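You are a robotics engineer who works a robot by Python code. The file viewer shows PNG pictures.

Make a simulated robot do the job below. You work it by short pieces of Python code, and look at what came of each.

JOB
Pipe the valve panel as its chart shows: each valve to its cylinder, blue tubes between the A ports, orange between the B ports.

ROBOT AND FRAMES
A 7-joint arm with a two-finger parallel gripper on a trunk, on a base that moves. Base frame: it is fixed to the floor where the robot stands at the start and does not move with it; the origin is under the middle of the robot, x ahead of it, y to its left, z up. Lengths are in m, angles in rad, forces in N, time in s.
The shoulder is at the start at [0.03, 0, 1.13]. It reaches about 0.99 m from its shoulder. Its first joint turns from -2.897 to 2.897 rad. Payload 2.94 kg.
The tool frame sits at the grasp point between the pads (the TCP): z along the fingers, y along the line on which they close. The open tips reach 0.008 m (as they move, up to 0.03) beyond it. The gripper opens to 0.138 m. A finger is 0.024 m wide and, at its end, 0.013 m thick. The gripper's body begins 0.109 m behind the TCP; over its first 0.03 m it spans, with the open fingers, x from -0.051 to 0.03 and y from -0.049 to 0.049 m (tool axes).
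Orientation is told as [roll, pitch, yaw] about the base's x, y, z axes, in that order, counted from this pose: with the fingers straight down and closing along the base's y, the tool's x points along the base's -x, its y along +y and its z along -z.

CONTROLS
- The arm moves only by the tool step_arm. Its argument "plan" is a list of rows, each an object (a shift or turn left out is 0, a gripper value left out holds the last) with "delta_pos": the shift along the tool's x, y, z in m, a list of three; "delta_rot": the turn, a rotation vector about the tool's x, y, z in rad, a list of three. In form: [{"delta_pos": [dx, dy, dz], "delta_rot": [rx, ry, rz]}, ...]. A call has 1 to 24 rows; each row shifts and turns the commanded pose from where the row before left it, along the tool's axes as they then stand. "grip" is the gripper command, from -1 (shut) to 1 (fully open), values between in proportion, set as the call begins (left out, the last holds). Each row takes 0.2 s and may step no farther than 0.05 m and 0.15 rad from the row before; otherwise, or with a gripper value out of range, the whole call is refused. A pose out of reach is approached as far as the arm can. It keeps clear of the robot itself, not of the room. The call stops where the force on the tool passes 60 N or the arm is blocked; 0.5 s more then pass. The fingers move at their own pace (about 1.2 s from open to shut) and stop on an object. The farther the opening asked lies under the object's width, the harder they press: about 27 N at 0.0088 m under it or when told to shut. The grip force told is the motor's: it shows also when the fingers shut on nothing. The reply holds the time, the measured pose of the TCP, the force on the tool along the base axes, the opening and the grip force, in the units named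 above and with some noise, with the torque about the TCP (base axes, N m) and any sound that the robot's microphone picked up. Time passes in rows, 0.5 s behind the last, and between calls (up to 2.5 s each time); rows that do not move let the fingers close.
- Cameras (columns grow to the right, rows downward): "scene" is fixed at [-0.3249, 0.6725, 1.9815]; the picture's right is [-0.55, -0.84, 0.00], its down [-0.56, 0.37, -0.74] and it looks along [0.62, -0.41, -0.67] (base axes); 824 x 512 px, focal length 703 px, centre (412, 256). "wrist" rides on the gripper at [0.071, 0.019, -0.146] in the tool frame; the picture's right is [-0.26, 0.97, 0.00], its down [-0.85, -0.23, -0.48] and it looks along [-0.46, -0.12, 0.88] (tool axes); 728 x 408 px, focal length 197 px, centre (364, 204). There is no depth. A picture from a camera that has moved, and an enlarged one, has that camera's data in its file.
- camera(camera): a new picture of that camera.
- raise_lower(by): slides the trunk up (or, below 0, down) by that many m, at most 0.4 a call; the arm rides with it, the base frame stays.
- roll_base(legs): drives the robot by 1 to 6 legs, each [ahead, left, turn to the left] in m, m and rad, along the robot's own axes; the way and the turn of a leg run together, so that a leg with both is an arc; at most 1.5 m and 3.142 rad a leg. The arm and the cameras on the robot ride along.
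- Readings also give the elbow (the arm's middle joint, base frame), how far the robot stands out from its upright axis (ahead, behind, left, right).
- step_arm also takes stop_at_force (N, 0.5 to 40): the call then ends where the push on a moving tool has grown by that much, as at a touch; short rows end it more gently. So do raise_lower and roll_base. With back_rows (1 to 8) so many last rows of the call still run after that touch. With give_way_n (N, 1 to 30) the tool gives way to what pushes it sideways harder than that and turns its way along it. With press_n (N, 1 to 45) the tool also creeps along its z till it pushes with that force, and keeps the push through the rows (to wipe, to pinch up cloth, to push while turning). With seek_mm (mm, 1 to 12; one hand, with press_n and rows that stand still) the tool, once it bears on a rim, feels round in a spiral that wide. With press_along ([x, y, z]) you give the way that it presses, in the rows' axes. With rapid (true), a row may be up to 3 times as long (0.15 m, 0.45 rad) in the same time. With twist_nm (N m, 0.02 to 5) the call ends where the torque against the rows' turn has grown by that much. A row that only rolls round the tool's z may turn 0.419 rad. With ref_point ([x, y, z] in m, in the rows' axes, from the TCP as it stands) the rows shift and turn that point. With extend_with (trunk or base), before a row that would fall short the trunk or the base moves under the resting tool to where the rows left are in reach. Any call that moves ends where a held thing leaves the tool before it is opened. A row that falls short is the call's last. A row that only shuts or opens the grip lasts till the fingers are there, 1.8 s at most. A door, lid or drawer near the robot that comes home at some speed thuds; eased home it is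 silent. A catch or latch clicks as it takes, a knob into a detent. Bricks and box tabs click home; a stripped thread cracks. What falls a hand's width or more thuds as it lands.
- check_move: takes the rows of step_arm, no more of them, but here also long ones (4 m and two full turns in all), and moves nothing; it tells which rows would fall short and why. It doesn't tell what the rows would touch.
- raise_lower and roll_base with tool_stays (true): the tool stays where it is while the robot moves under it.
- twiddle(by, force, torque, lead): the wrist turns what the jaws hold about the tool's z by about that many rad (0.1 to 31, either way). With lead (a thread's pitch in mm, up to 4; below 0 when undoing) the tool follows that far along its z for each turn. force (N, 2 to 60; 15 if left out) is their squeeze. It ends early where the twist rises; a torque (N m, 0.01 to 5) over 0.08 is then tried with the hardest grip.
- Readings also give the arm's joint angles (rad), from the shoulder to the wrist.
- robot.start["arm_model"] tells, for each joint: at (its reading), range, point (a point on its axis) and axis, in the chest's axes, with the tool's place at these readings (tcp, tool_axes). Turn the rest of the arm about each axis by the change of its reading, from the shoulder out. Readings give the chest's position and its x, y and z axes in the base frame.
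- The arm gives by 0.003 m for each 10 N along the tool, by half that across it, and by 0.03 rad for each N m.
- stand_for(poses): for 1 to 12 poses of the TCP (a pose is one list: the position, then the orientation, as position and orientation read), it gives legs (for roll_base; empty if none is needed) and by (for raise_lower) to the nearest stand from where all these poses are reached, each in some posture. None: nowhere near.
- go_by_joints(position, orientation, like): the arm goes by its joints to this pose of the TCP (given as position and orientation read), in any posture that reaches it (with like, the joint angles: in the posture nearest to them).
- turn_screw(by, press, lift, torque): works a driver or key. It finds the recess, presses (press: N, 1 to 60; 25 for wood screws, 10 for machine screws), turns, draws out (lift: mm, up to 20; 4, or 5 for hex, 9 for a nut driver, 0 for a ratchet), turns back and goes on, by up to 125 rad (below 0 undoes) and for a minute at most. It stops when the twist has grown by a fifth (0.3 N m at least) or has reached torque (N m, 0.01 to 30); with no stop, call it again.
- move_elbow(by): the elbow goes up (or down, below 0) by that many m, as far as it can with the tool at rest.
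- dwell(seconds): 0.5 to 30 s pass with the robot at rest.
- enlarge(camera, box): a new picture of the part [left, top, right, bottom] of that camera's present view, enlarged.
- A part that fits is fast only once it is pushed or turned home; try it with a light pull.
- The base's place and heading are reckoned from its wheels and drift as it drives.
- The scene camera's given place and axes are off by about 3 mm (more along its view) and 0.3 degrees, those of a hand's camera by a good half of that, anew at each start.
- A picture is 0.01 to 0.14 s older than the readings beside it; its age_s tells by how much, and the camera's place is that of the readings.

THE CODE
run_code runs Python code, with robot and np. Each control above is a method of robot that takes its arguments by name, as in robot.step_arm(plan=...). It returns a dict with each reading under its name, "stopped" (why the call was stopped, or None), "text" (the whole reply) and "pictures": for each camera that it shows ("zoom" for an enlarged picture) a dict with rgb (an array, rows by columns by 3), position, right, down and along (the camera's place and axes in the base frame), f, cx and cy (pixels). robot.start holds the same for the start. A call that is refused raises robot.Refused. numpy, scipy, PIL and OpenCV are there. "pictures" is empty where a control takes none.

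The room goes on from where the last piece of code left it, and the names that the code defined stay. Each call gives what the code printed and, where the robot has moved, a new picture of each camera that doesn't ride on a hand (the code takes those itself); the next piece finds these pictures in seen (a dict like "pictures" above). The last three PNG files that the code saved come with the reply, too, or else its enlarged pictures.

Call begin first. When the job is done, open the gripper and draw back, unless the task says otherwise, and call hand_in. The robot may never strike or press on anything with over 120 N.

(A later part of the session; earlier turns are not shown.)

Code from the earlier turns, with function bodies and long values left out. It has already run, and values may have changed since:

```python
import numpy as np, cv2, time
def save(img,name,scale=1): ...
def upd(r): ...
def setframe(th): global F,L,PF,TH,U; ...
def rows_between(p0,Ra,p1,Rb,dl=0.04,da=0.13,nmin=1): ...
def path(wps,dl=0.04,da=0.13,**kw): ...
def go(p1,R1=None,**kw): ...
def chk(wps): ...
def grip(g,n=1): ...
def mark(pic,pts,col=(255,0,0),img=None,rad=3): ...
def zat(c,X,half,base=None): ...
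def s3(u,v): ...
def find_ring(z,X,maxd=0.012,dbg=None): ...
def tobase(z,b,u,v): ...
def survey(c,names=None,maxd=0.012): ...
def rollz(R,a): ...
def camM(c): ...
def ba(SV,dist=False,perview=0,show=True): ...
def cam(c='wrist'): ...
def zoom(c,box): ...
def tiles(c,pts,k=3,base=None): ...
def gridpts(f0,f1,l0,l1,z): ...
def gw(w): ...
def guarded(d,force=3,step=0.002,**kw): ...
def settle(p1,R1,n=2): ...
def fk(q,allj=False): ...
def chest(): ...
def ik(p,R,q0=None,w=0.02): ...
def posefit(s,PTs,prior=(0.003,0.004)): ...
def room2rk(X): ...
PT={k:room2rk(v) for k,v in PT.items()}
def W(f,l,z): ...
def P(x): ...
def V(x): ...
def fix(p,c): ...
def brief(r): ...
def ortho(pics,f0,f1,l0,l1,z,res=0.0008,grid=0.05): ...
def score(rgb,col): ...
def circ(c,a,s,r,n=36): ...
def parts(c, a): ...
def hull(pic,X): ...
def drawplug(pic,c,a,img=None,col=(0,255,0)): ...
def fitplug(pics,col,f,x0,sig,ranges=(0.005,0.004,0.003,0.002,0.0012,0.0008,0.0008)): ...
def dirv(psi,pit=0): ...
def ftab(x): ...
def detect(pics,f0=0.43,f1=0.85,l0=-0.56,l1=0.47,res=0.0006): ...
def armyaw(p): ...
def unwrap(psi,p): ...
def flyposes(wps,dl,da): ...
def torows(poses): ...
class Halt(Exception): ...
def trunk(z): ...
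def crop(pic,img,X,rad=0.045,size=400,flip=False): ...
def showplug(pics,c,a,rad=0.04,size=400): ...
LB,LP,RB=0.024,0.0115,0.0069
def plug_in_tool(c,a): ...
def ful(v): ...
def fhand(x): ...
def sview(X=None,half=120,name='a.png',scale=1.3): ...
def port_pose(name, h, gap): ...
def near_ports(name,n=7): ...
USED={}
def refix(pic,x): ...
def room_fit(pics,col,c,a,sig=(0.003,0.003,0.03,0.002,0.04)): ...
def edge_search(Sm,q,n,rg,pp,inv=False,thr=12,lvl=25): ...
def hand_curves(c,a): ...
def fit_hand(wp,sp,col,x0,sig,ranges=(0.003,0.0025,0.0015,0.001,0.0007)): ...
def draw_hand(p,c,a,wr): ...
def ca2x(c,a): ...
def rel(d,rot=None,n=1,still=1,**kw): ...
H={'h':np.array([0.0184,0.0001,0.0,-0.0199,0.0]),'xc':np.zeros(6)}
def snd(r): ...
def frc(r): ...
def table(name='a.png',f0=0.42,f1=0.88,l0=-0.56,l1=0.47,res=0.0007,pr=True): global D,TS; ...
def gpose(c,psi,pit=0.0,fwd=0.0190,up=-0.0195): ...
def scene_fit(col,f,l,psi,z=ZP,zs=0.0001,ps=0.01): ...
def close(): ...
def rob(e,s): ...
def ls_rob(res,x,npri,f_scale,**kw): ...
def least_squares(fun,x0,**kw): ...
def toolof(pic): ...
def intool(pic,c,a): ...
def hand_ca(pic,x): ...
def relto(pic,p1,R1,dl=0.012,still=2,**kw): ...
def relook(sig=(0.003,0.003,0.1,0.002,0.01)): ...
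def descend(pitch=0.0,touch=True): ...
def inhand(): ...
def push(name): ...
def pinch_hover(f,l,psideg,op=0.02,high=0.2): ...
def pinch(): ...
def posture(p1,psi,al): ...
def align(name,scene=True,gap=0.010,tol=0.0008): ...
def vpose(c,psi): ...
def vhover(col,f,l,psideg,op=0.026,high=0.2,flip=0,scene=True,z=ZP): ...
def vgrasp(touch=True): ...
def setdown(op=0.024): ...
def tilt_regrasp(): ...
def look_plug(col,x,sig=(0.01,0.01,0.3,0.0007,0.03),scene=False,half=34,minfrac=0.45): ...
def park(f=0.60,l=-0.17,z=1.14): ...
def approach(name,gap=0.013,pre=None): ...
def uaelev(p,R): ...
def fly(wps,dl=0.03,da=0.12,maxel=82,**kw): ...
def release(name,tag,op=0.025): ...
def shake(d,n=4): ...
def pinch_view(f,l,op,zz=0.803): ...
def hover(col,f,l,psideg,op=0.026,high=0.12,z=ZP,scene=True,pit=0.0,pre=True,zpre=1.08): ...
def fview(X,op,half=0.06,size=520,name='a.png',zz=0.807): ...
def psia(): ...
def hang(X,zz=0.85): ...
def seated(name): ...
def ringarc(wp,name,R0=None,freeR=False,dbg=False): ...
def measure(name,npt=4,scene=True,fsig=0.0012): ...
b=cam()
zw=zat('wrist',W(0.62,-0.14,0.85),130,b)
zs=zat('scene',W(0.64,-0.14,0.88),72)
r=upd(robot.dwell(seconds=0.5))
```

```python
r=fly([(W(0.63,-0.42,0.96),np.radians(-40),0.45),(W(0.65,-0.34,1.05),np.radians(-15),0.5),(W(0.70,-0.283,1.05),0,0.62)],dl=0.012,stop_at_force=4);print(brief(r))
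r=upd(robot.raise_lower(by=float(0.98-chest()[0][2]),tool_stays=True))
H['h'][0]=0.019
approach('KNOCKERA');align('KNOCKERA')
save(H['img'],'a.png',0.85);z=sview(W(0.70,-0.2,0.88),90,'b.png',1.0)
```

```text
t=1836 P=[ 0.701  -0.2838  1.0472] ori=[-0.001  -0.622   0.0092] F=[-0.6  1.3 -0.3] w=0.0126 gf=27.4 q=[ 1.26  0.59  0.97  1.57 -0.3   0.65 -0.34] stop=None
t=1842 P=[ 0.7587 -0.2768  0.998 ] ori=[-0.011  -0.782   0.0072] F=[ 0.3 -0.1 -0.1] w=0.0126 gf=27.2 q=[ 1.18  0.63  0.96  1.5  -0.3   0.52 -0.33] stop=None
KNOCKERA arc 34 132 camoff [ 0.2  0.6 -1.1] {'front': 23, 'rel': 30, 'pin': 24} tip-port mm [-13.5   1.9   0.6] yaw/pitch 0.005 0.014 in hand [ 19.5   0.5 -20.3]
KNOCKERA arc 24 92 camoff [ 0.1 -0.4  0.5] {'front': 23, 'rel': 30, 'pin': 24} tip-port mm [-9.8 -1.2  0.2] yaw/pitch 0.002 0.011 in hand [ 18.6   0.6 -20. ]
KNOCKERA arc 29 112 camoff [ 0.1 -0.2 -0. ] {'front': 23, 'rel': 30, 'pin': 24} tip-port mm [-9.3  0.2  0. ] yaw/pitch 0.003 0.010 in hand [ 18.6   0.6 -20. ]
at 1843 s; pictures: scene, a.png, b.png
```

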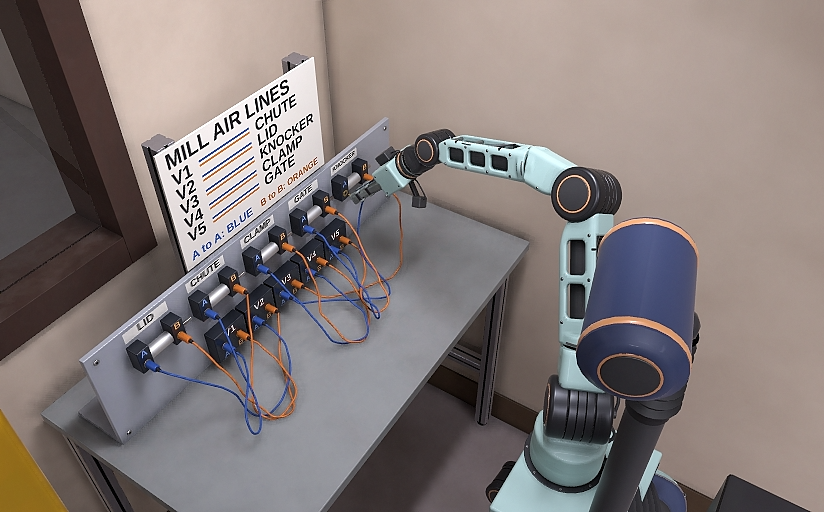

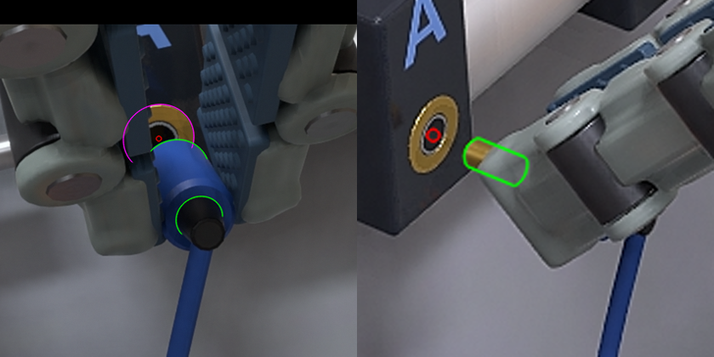

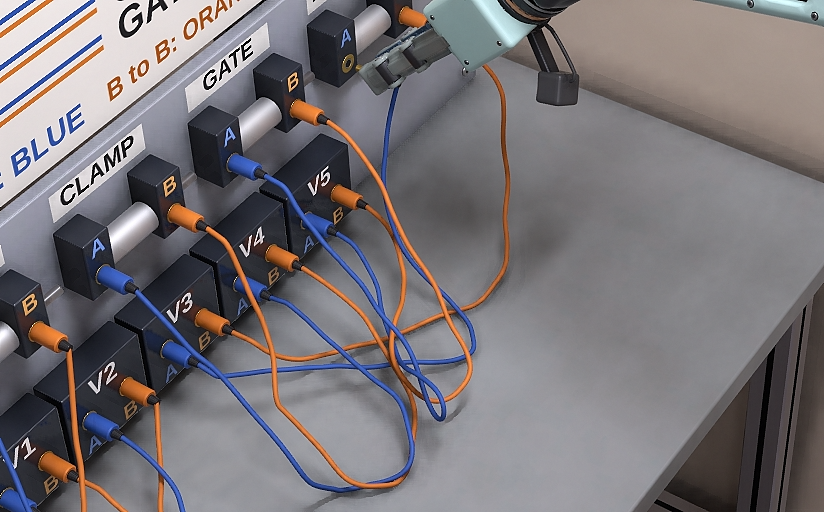

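```python
rel(PF@np.array([0,-0.0001,0.0002]),still=1)
push('KNOCKERA');save(seated('KNOCKERA'),'b.png',0.6)
release('KNOCKERA','B2');park(0.58,-0.25,1.20)
print(USED)
z=sview(W(0.75,-0.03,0.90),135,'a.png',1.9)
```

```text
770:[0, 0, 0] 773:[0, 0, 0] 775:[-2, 1, 1] 775:[-3, 1, 2] 778:[-5, 1, 2] 778:[-8, 2, 1] 778:[-9, 3, 1] 779:[-11, 1, 2] 784:[-9, 1, 1]* 785:[-12, 2, 0] 785:[-14, 2, 0] 784:[-17, 3, 1] snap True cmd depth 20
pull 784:[-5, 1, 0] 785:[-2, 0, 0] 785:[-1, -1, 0] 785:[3, 0, -1] 785:[5, 0, -1] w 0.0132
released [-0.2  0.6 -0.2]
posture t=1868 P=[ 0.5789 -0.2499  1.1994] ori=[ 0.004  -0.348  -0.0058] F=[-0.   1.2  0.4] w=0.0252 gf=0.1 q=[ 0.62  0.24  0.04  1.03  0.18  1.58 -0.56] stop=None
{'V2A': 'B4', 'LIDA': 'B4', 'V2B': 'O4', 'LIDB': 'O4', 'V1B': 'O1', 'CHUTEB': 'O1', 'V1A': 'B1', 'CHUTEA': 'B1', 'V4A': 'B3', 'V3A': 'B2', 'V3B': 'O2', 'CLAMPA': 'B3', 'CLAMPB': 'O3', 'V4B': 'O3', 'V5A': 'B5', 'V5B': 'O5', 'GATEB': 'O5', 'GATEA': 'B5', 'KNOCKERB': 'O2', 'KNOCKERA': 'B2'}
at 1867 s; pictures: scene, b.png, a.png
```

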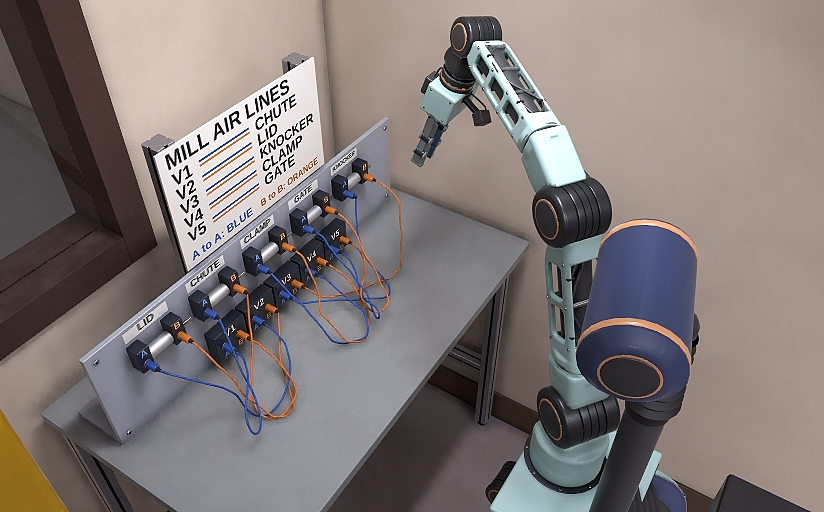

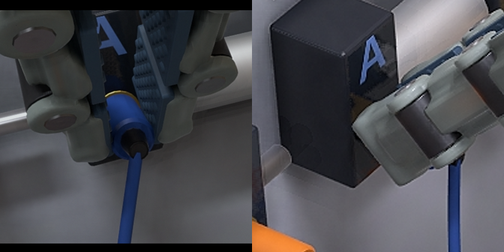

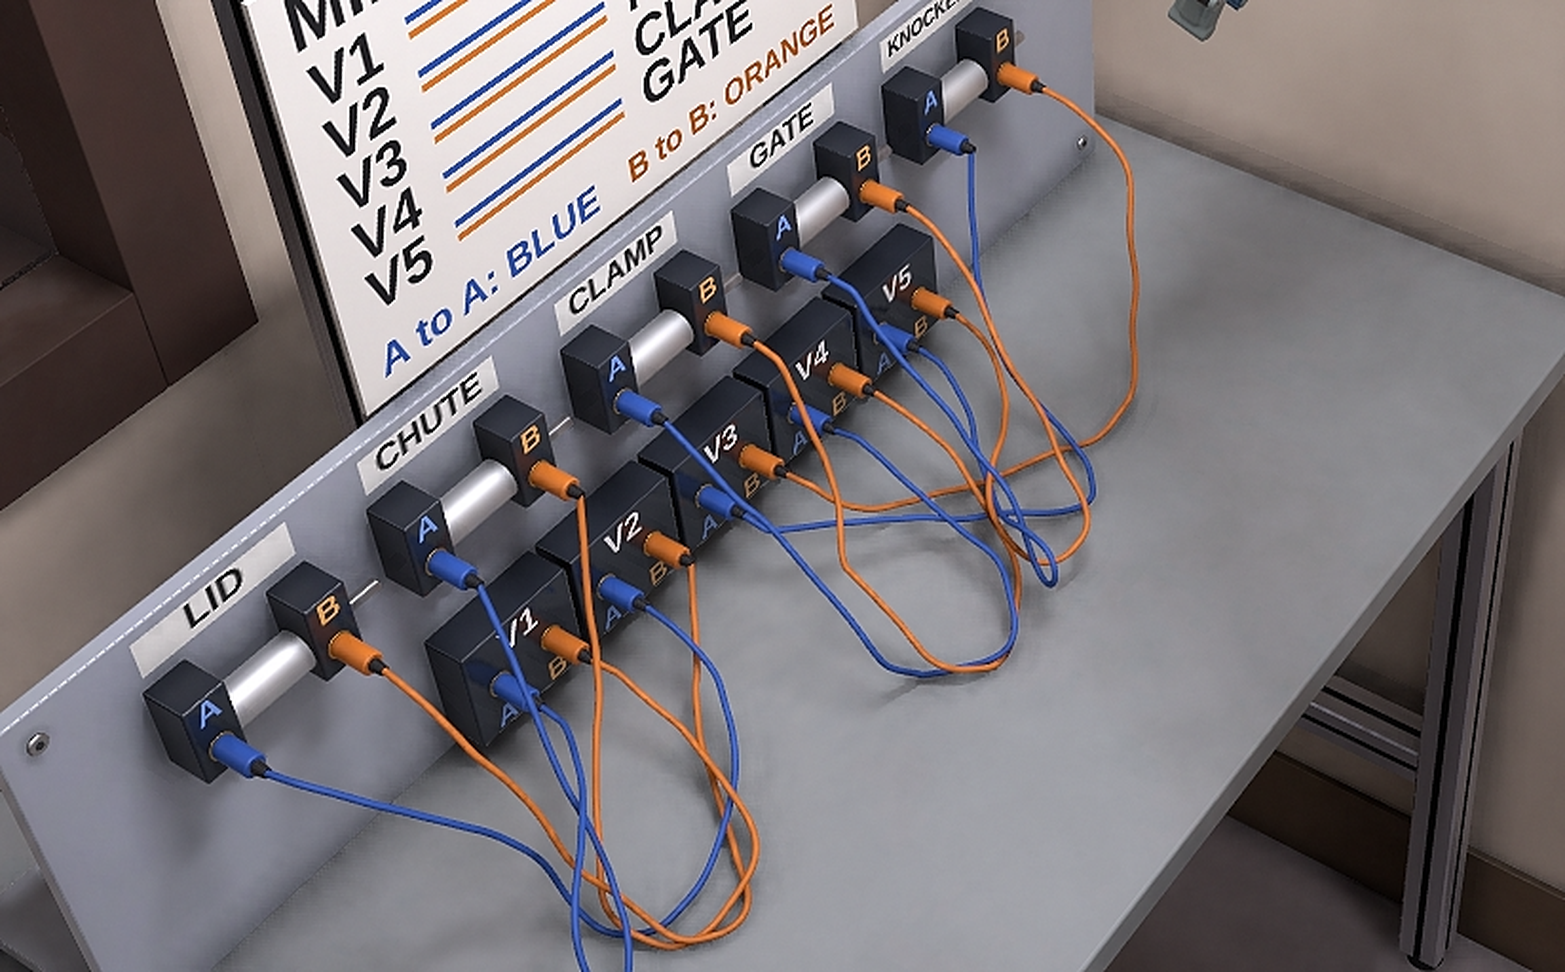

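```python
upd(robot.dwell(seconds=5))
names=['LIDA','LIDB','CHUTEA','CHUTEB','CLAMPA','CLAMPB','GATEA','GATEB','KNOCKERA','KNOCKERB']+['V%d%s'%(i,s) for i in range(1,6) for s in 'AB']
ims=[]
for n in names:
    z=zat('scene',PT[n],43);c=PT[n]-F*LB/2
    im=np.ascontiguousarray(crop(z,z['rgb'],c,0.03,300,False)).astype(np.uint8);cv2.putText(im,n,(6,22),cv2.FONT_HERSHEY_SIMPLEX,0.7,(255,255,0),2);ims.append(im)
save(np.vstack([np.hstack(ims[i:i+5]) for i in range(0,20,5)]),'a.png')
r=fly([(W(0.64,-0.03,1.16),0,0.6)])
r=upd(robot.dwell(seconds=0.5));print(brief(r))
b=cam();save(b['rgb'][::-1,::-1],'b.png',2.0)
```

```text
Traceback (most recent call last):
  File "code193", line 8, in <module>
    r=fly([(W(0.64,-0.03,1.16),0,0.6)])
  File "code64", line 9, in fly
    if max(el)>max(maxel,e0+0.5):raise Halt('upper arm would stand at %.0f deg at step %d/%d'%(max(el),int(np.argmax(el)),len(el)))
                                 ^^^^^^^^^^^^^^^^^^^^^^^^^^^^^^^^^^^^^^^^^^^^^^^^^^^^^^^^^^^^^^^^^^^^^^^^^^^^^^^^^^^^^^^^^^^^^^^^^^
Halt: upper arm would stand at 87 deg at step 7/8
at 1872 s; pictures: scene, a.png
```

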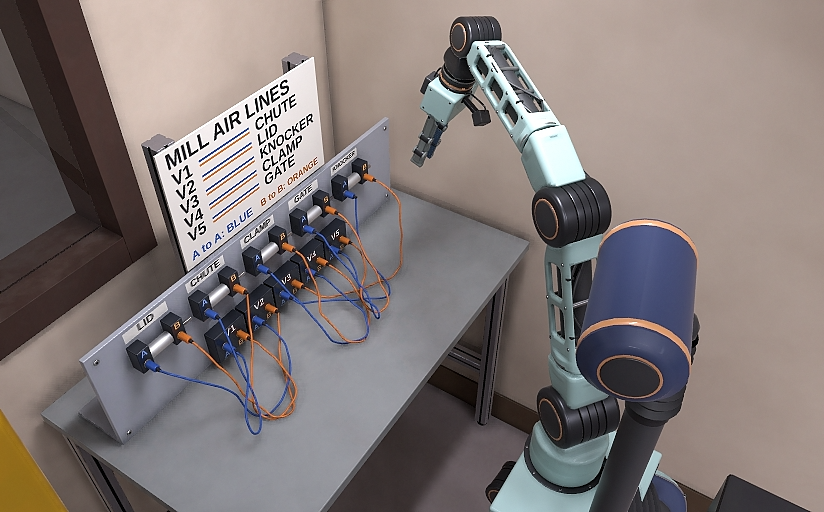

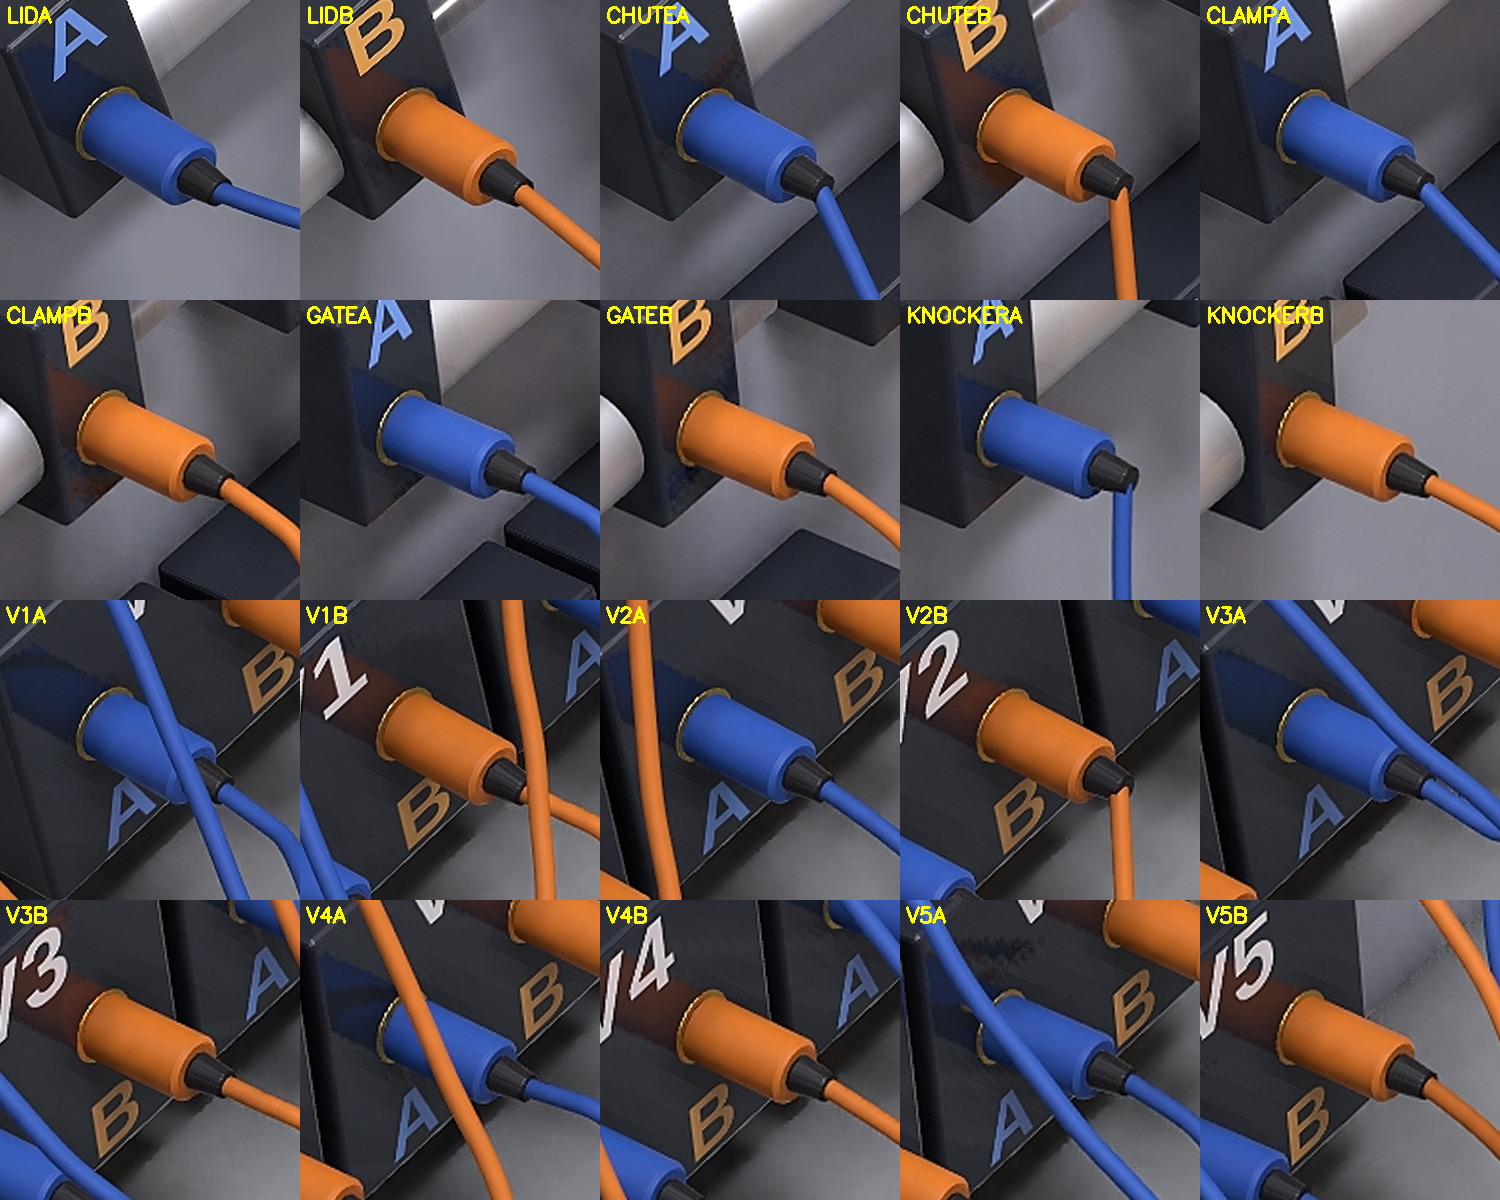

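```python
trunk(1.10)
r=fly([(W(0.63,-0.02,1.22),0,0.5)]);r=upd(robot.dwell(seconds=0.5));print(brief(r))
b=cam();z=zat('wrist',W(0.72,0.0,0.88),125,b);save(z['rgb'][::-1,::-1],'b.png',1.9)
r=fly([(W(0.57,-0.22,1.28),0,0.2)])
r=grip(1,3);r=upd(robot.dwell(seconds=2));print(brief(r))
z=zoom('scene',[110,40,400,290]);save(z['rgb'],'a.png',1.3)
```

```text
Traceback (most recent call last):
  File "code194", line 2, in <module>
    r=fly([(W(0.63,-0.02,1.22),0,0.5)]);r=upd(robot.dwell(seconds=0.5));print(brief(r))
  File "code64", line 9, in fly
    if max(el)>max(maxel,e0+0.5):raise Halt('upper arm would stand at %.0f deg at step %d/%d'%(max(el),int(np.argmax(el)),len(el)))
                                 ^^^^^^^^^^^^^^^^^^^^^^^^^^^^^^^^^^^^^^^^^^^^^^^^^^^^^^^^^^^^^^^^^^^^^^^^^^^^^^^^^^^^^^^^^^^^^^^^^^
Halt: upper arm would stand at 86 deg at step 8/9
at 1874 s; pictures: scene
```

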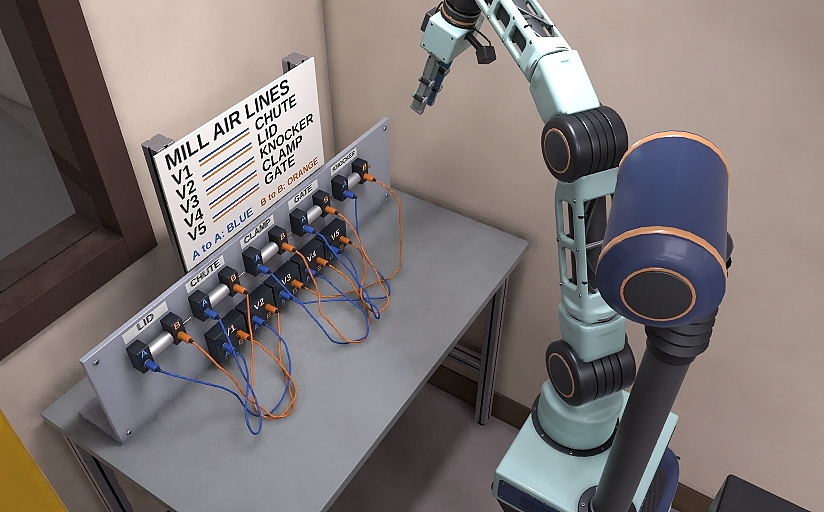

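```python
r=fly([(W(0.63,-0.02,1.18),0,0.28)]);r=upd(robot.dwell(seconds=0.5));print(brief(r))
b=cam();z=zat('wrist',W(0.72,0.0,0.88),135,b);save(z['rgb'][::-1,::-1],'b.png',1.9)
r=fly([(W(0.56,-0.24,1.28),0,0.15)])
r=grip(1,3);r=upd(robot.dwell(seconds=2));print(brief(r))
z=zoom('scene',[70,45,440,275]);save(z['rgb'],'a.png',1.3)
```

```text
t=1877 P=[ 0.6328 -0.0195  1.178 ] ori=[-0.004  -0.281   0.0022] F=[ 0.3 -0.3 -0.4] w=0.0252 gf=0.1 q=[ 0.22  0.15  0.21  1.56 -0.03  1.16 -0.02] stop=None
t=1883 P=[ 0.5598 -0.2415  1.2793] ori=[ 0.004  -0.15    0.0022] F=[0.1 0.6 0.5] w=0.1378 gf=0.1 q=[ 0.55  0.29  0.01  1.05  0.08  1.68 -0.54] stop=None
at 1883 s; pictures: scene, b.png, a.png
```

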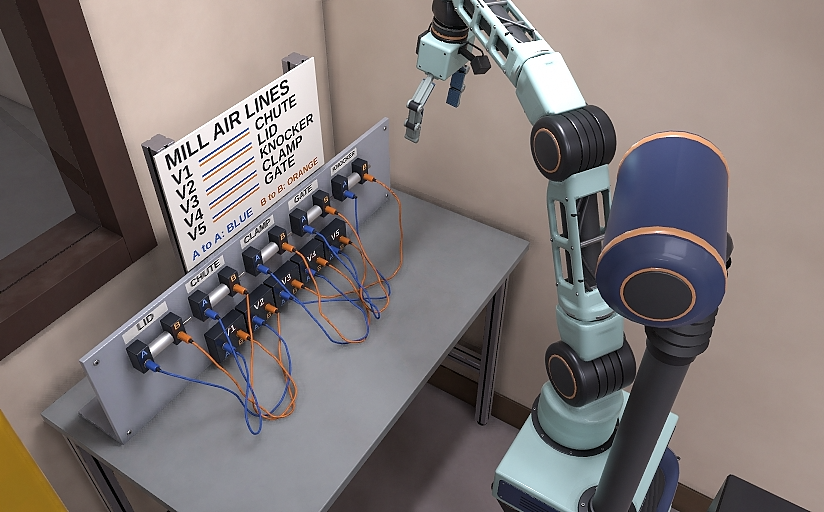

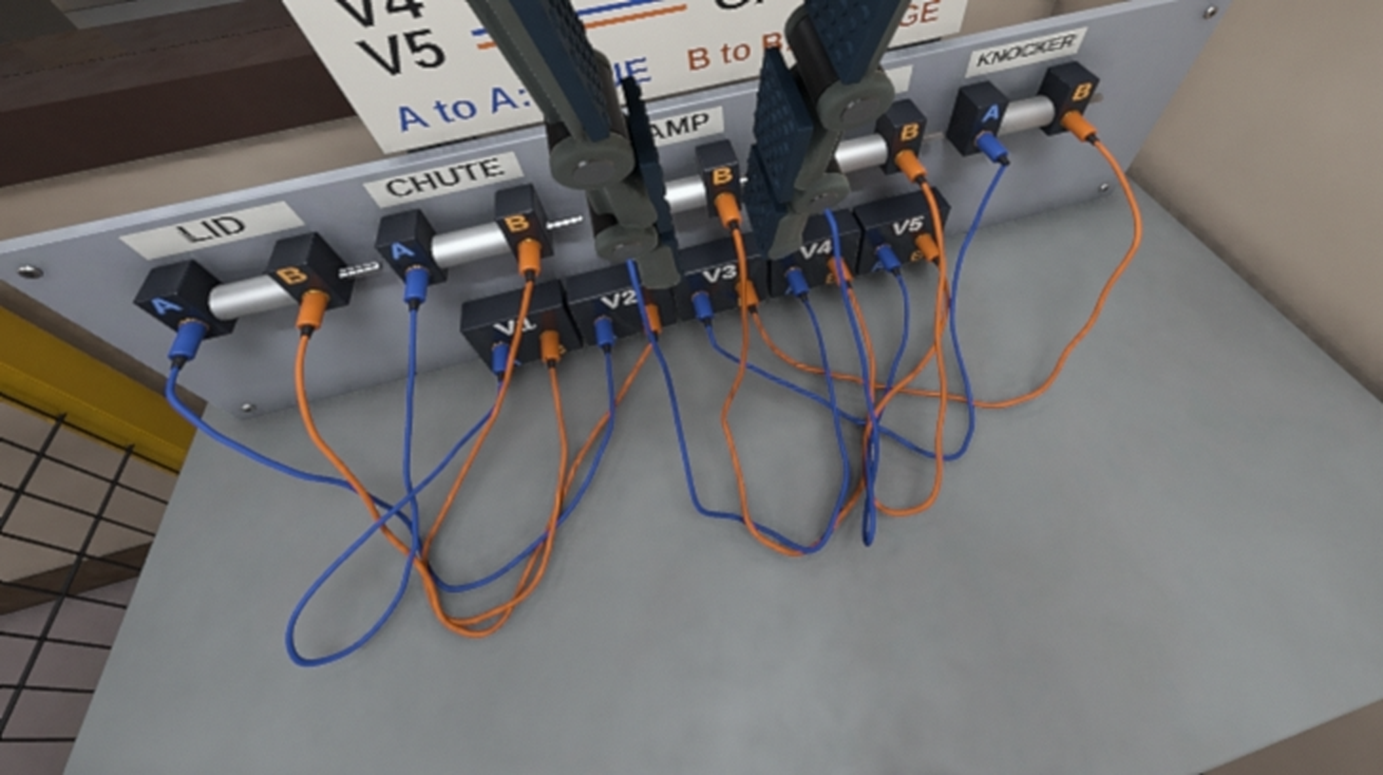

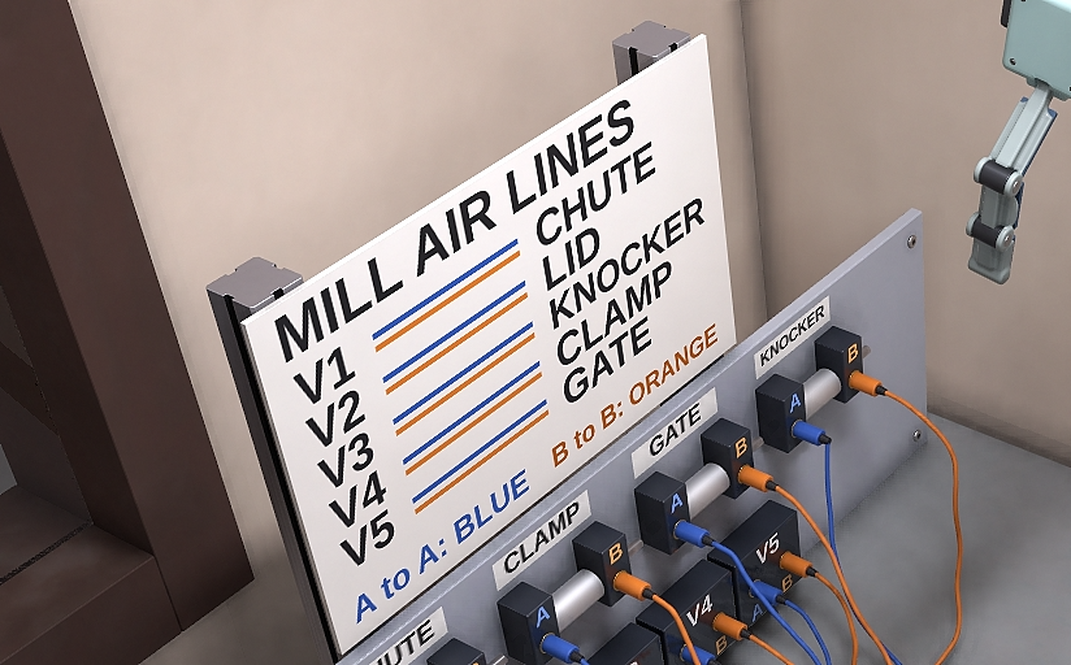

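Request:
hand_in()

```text
Handed in.
```

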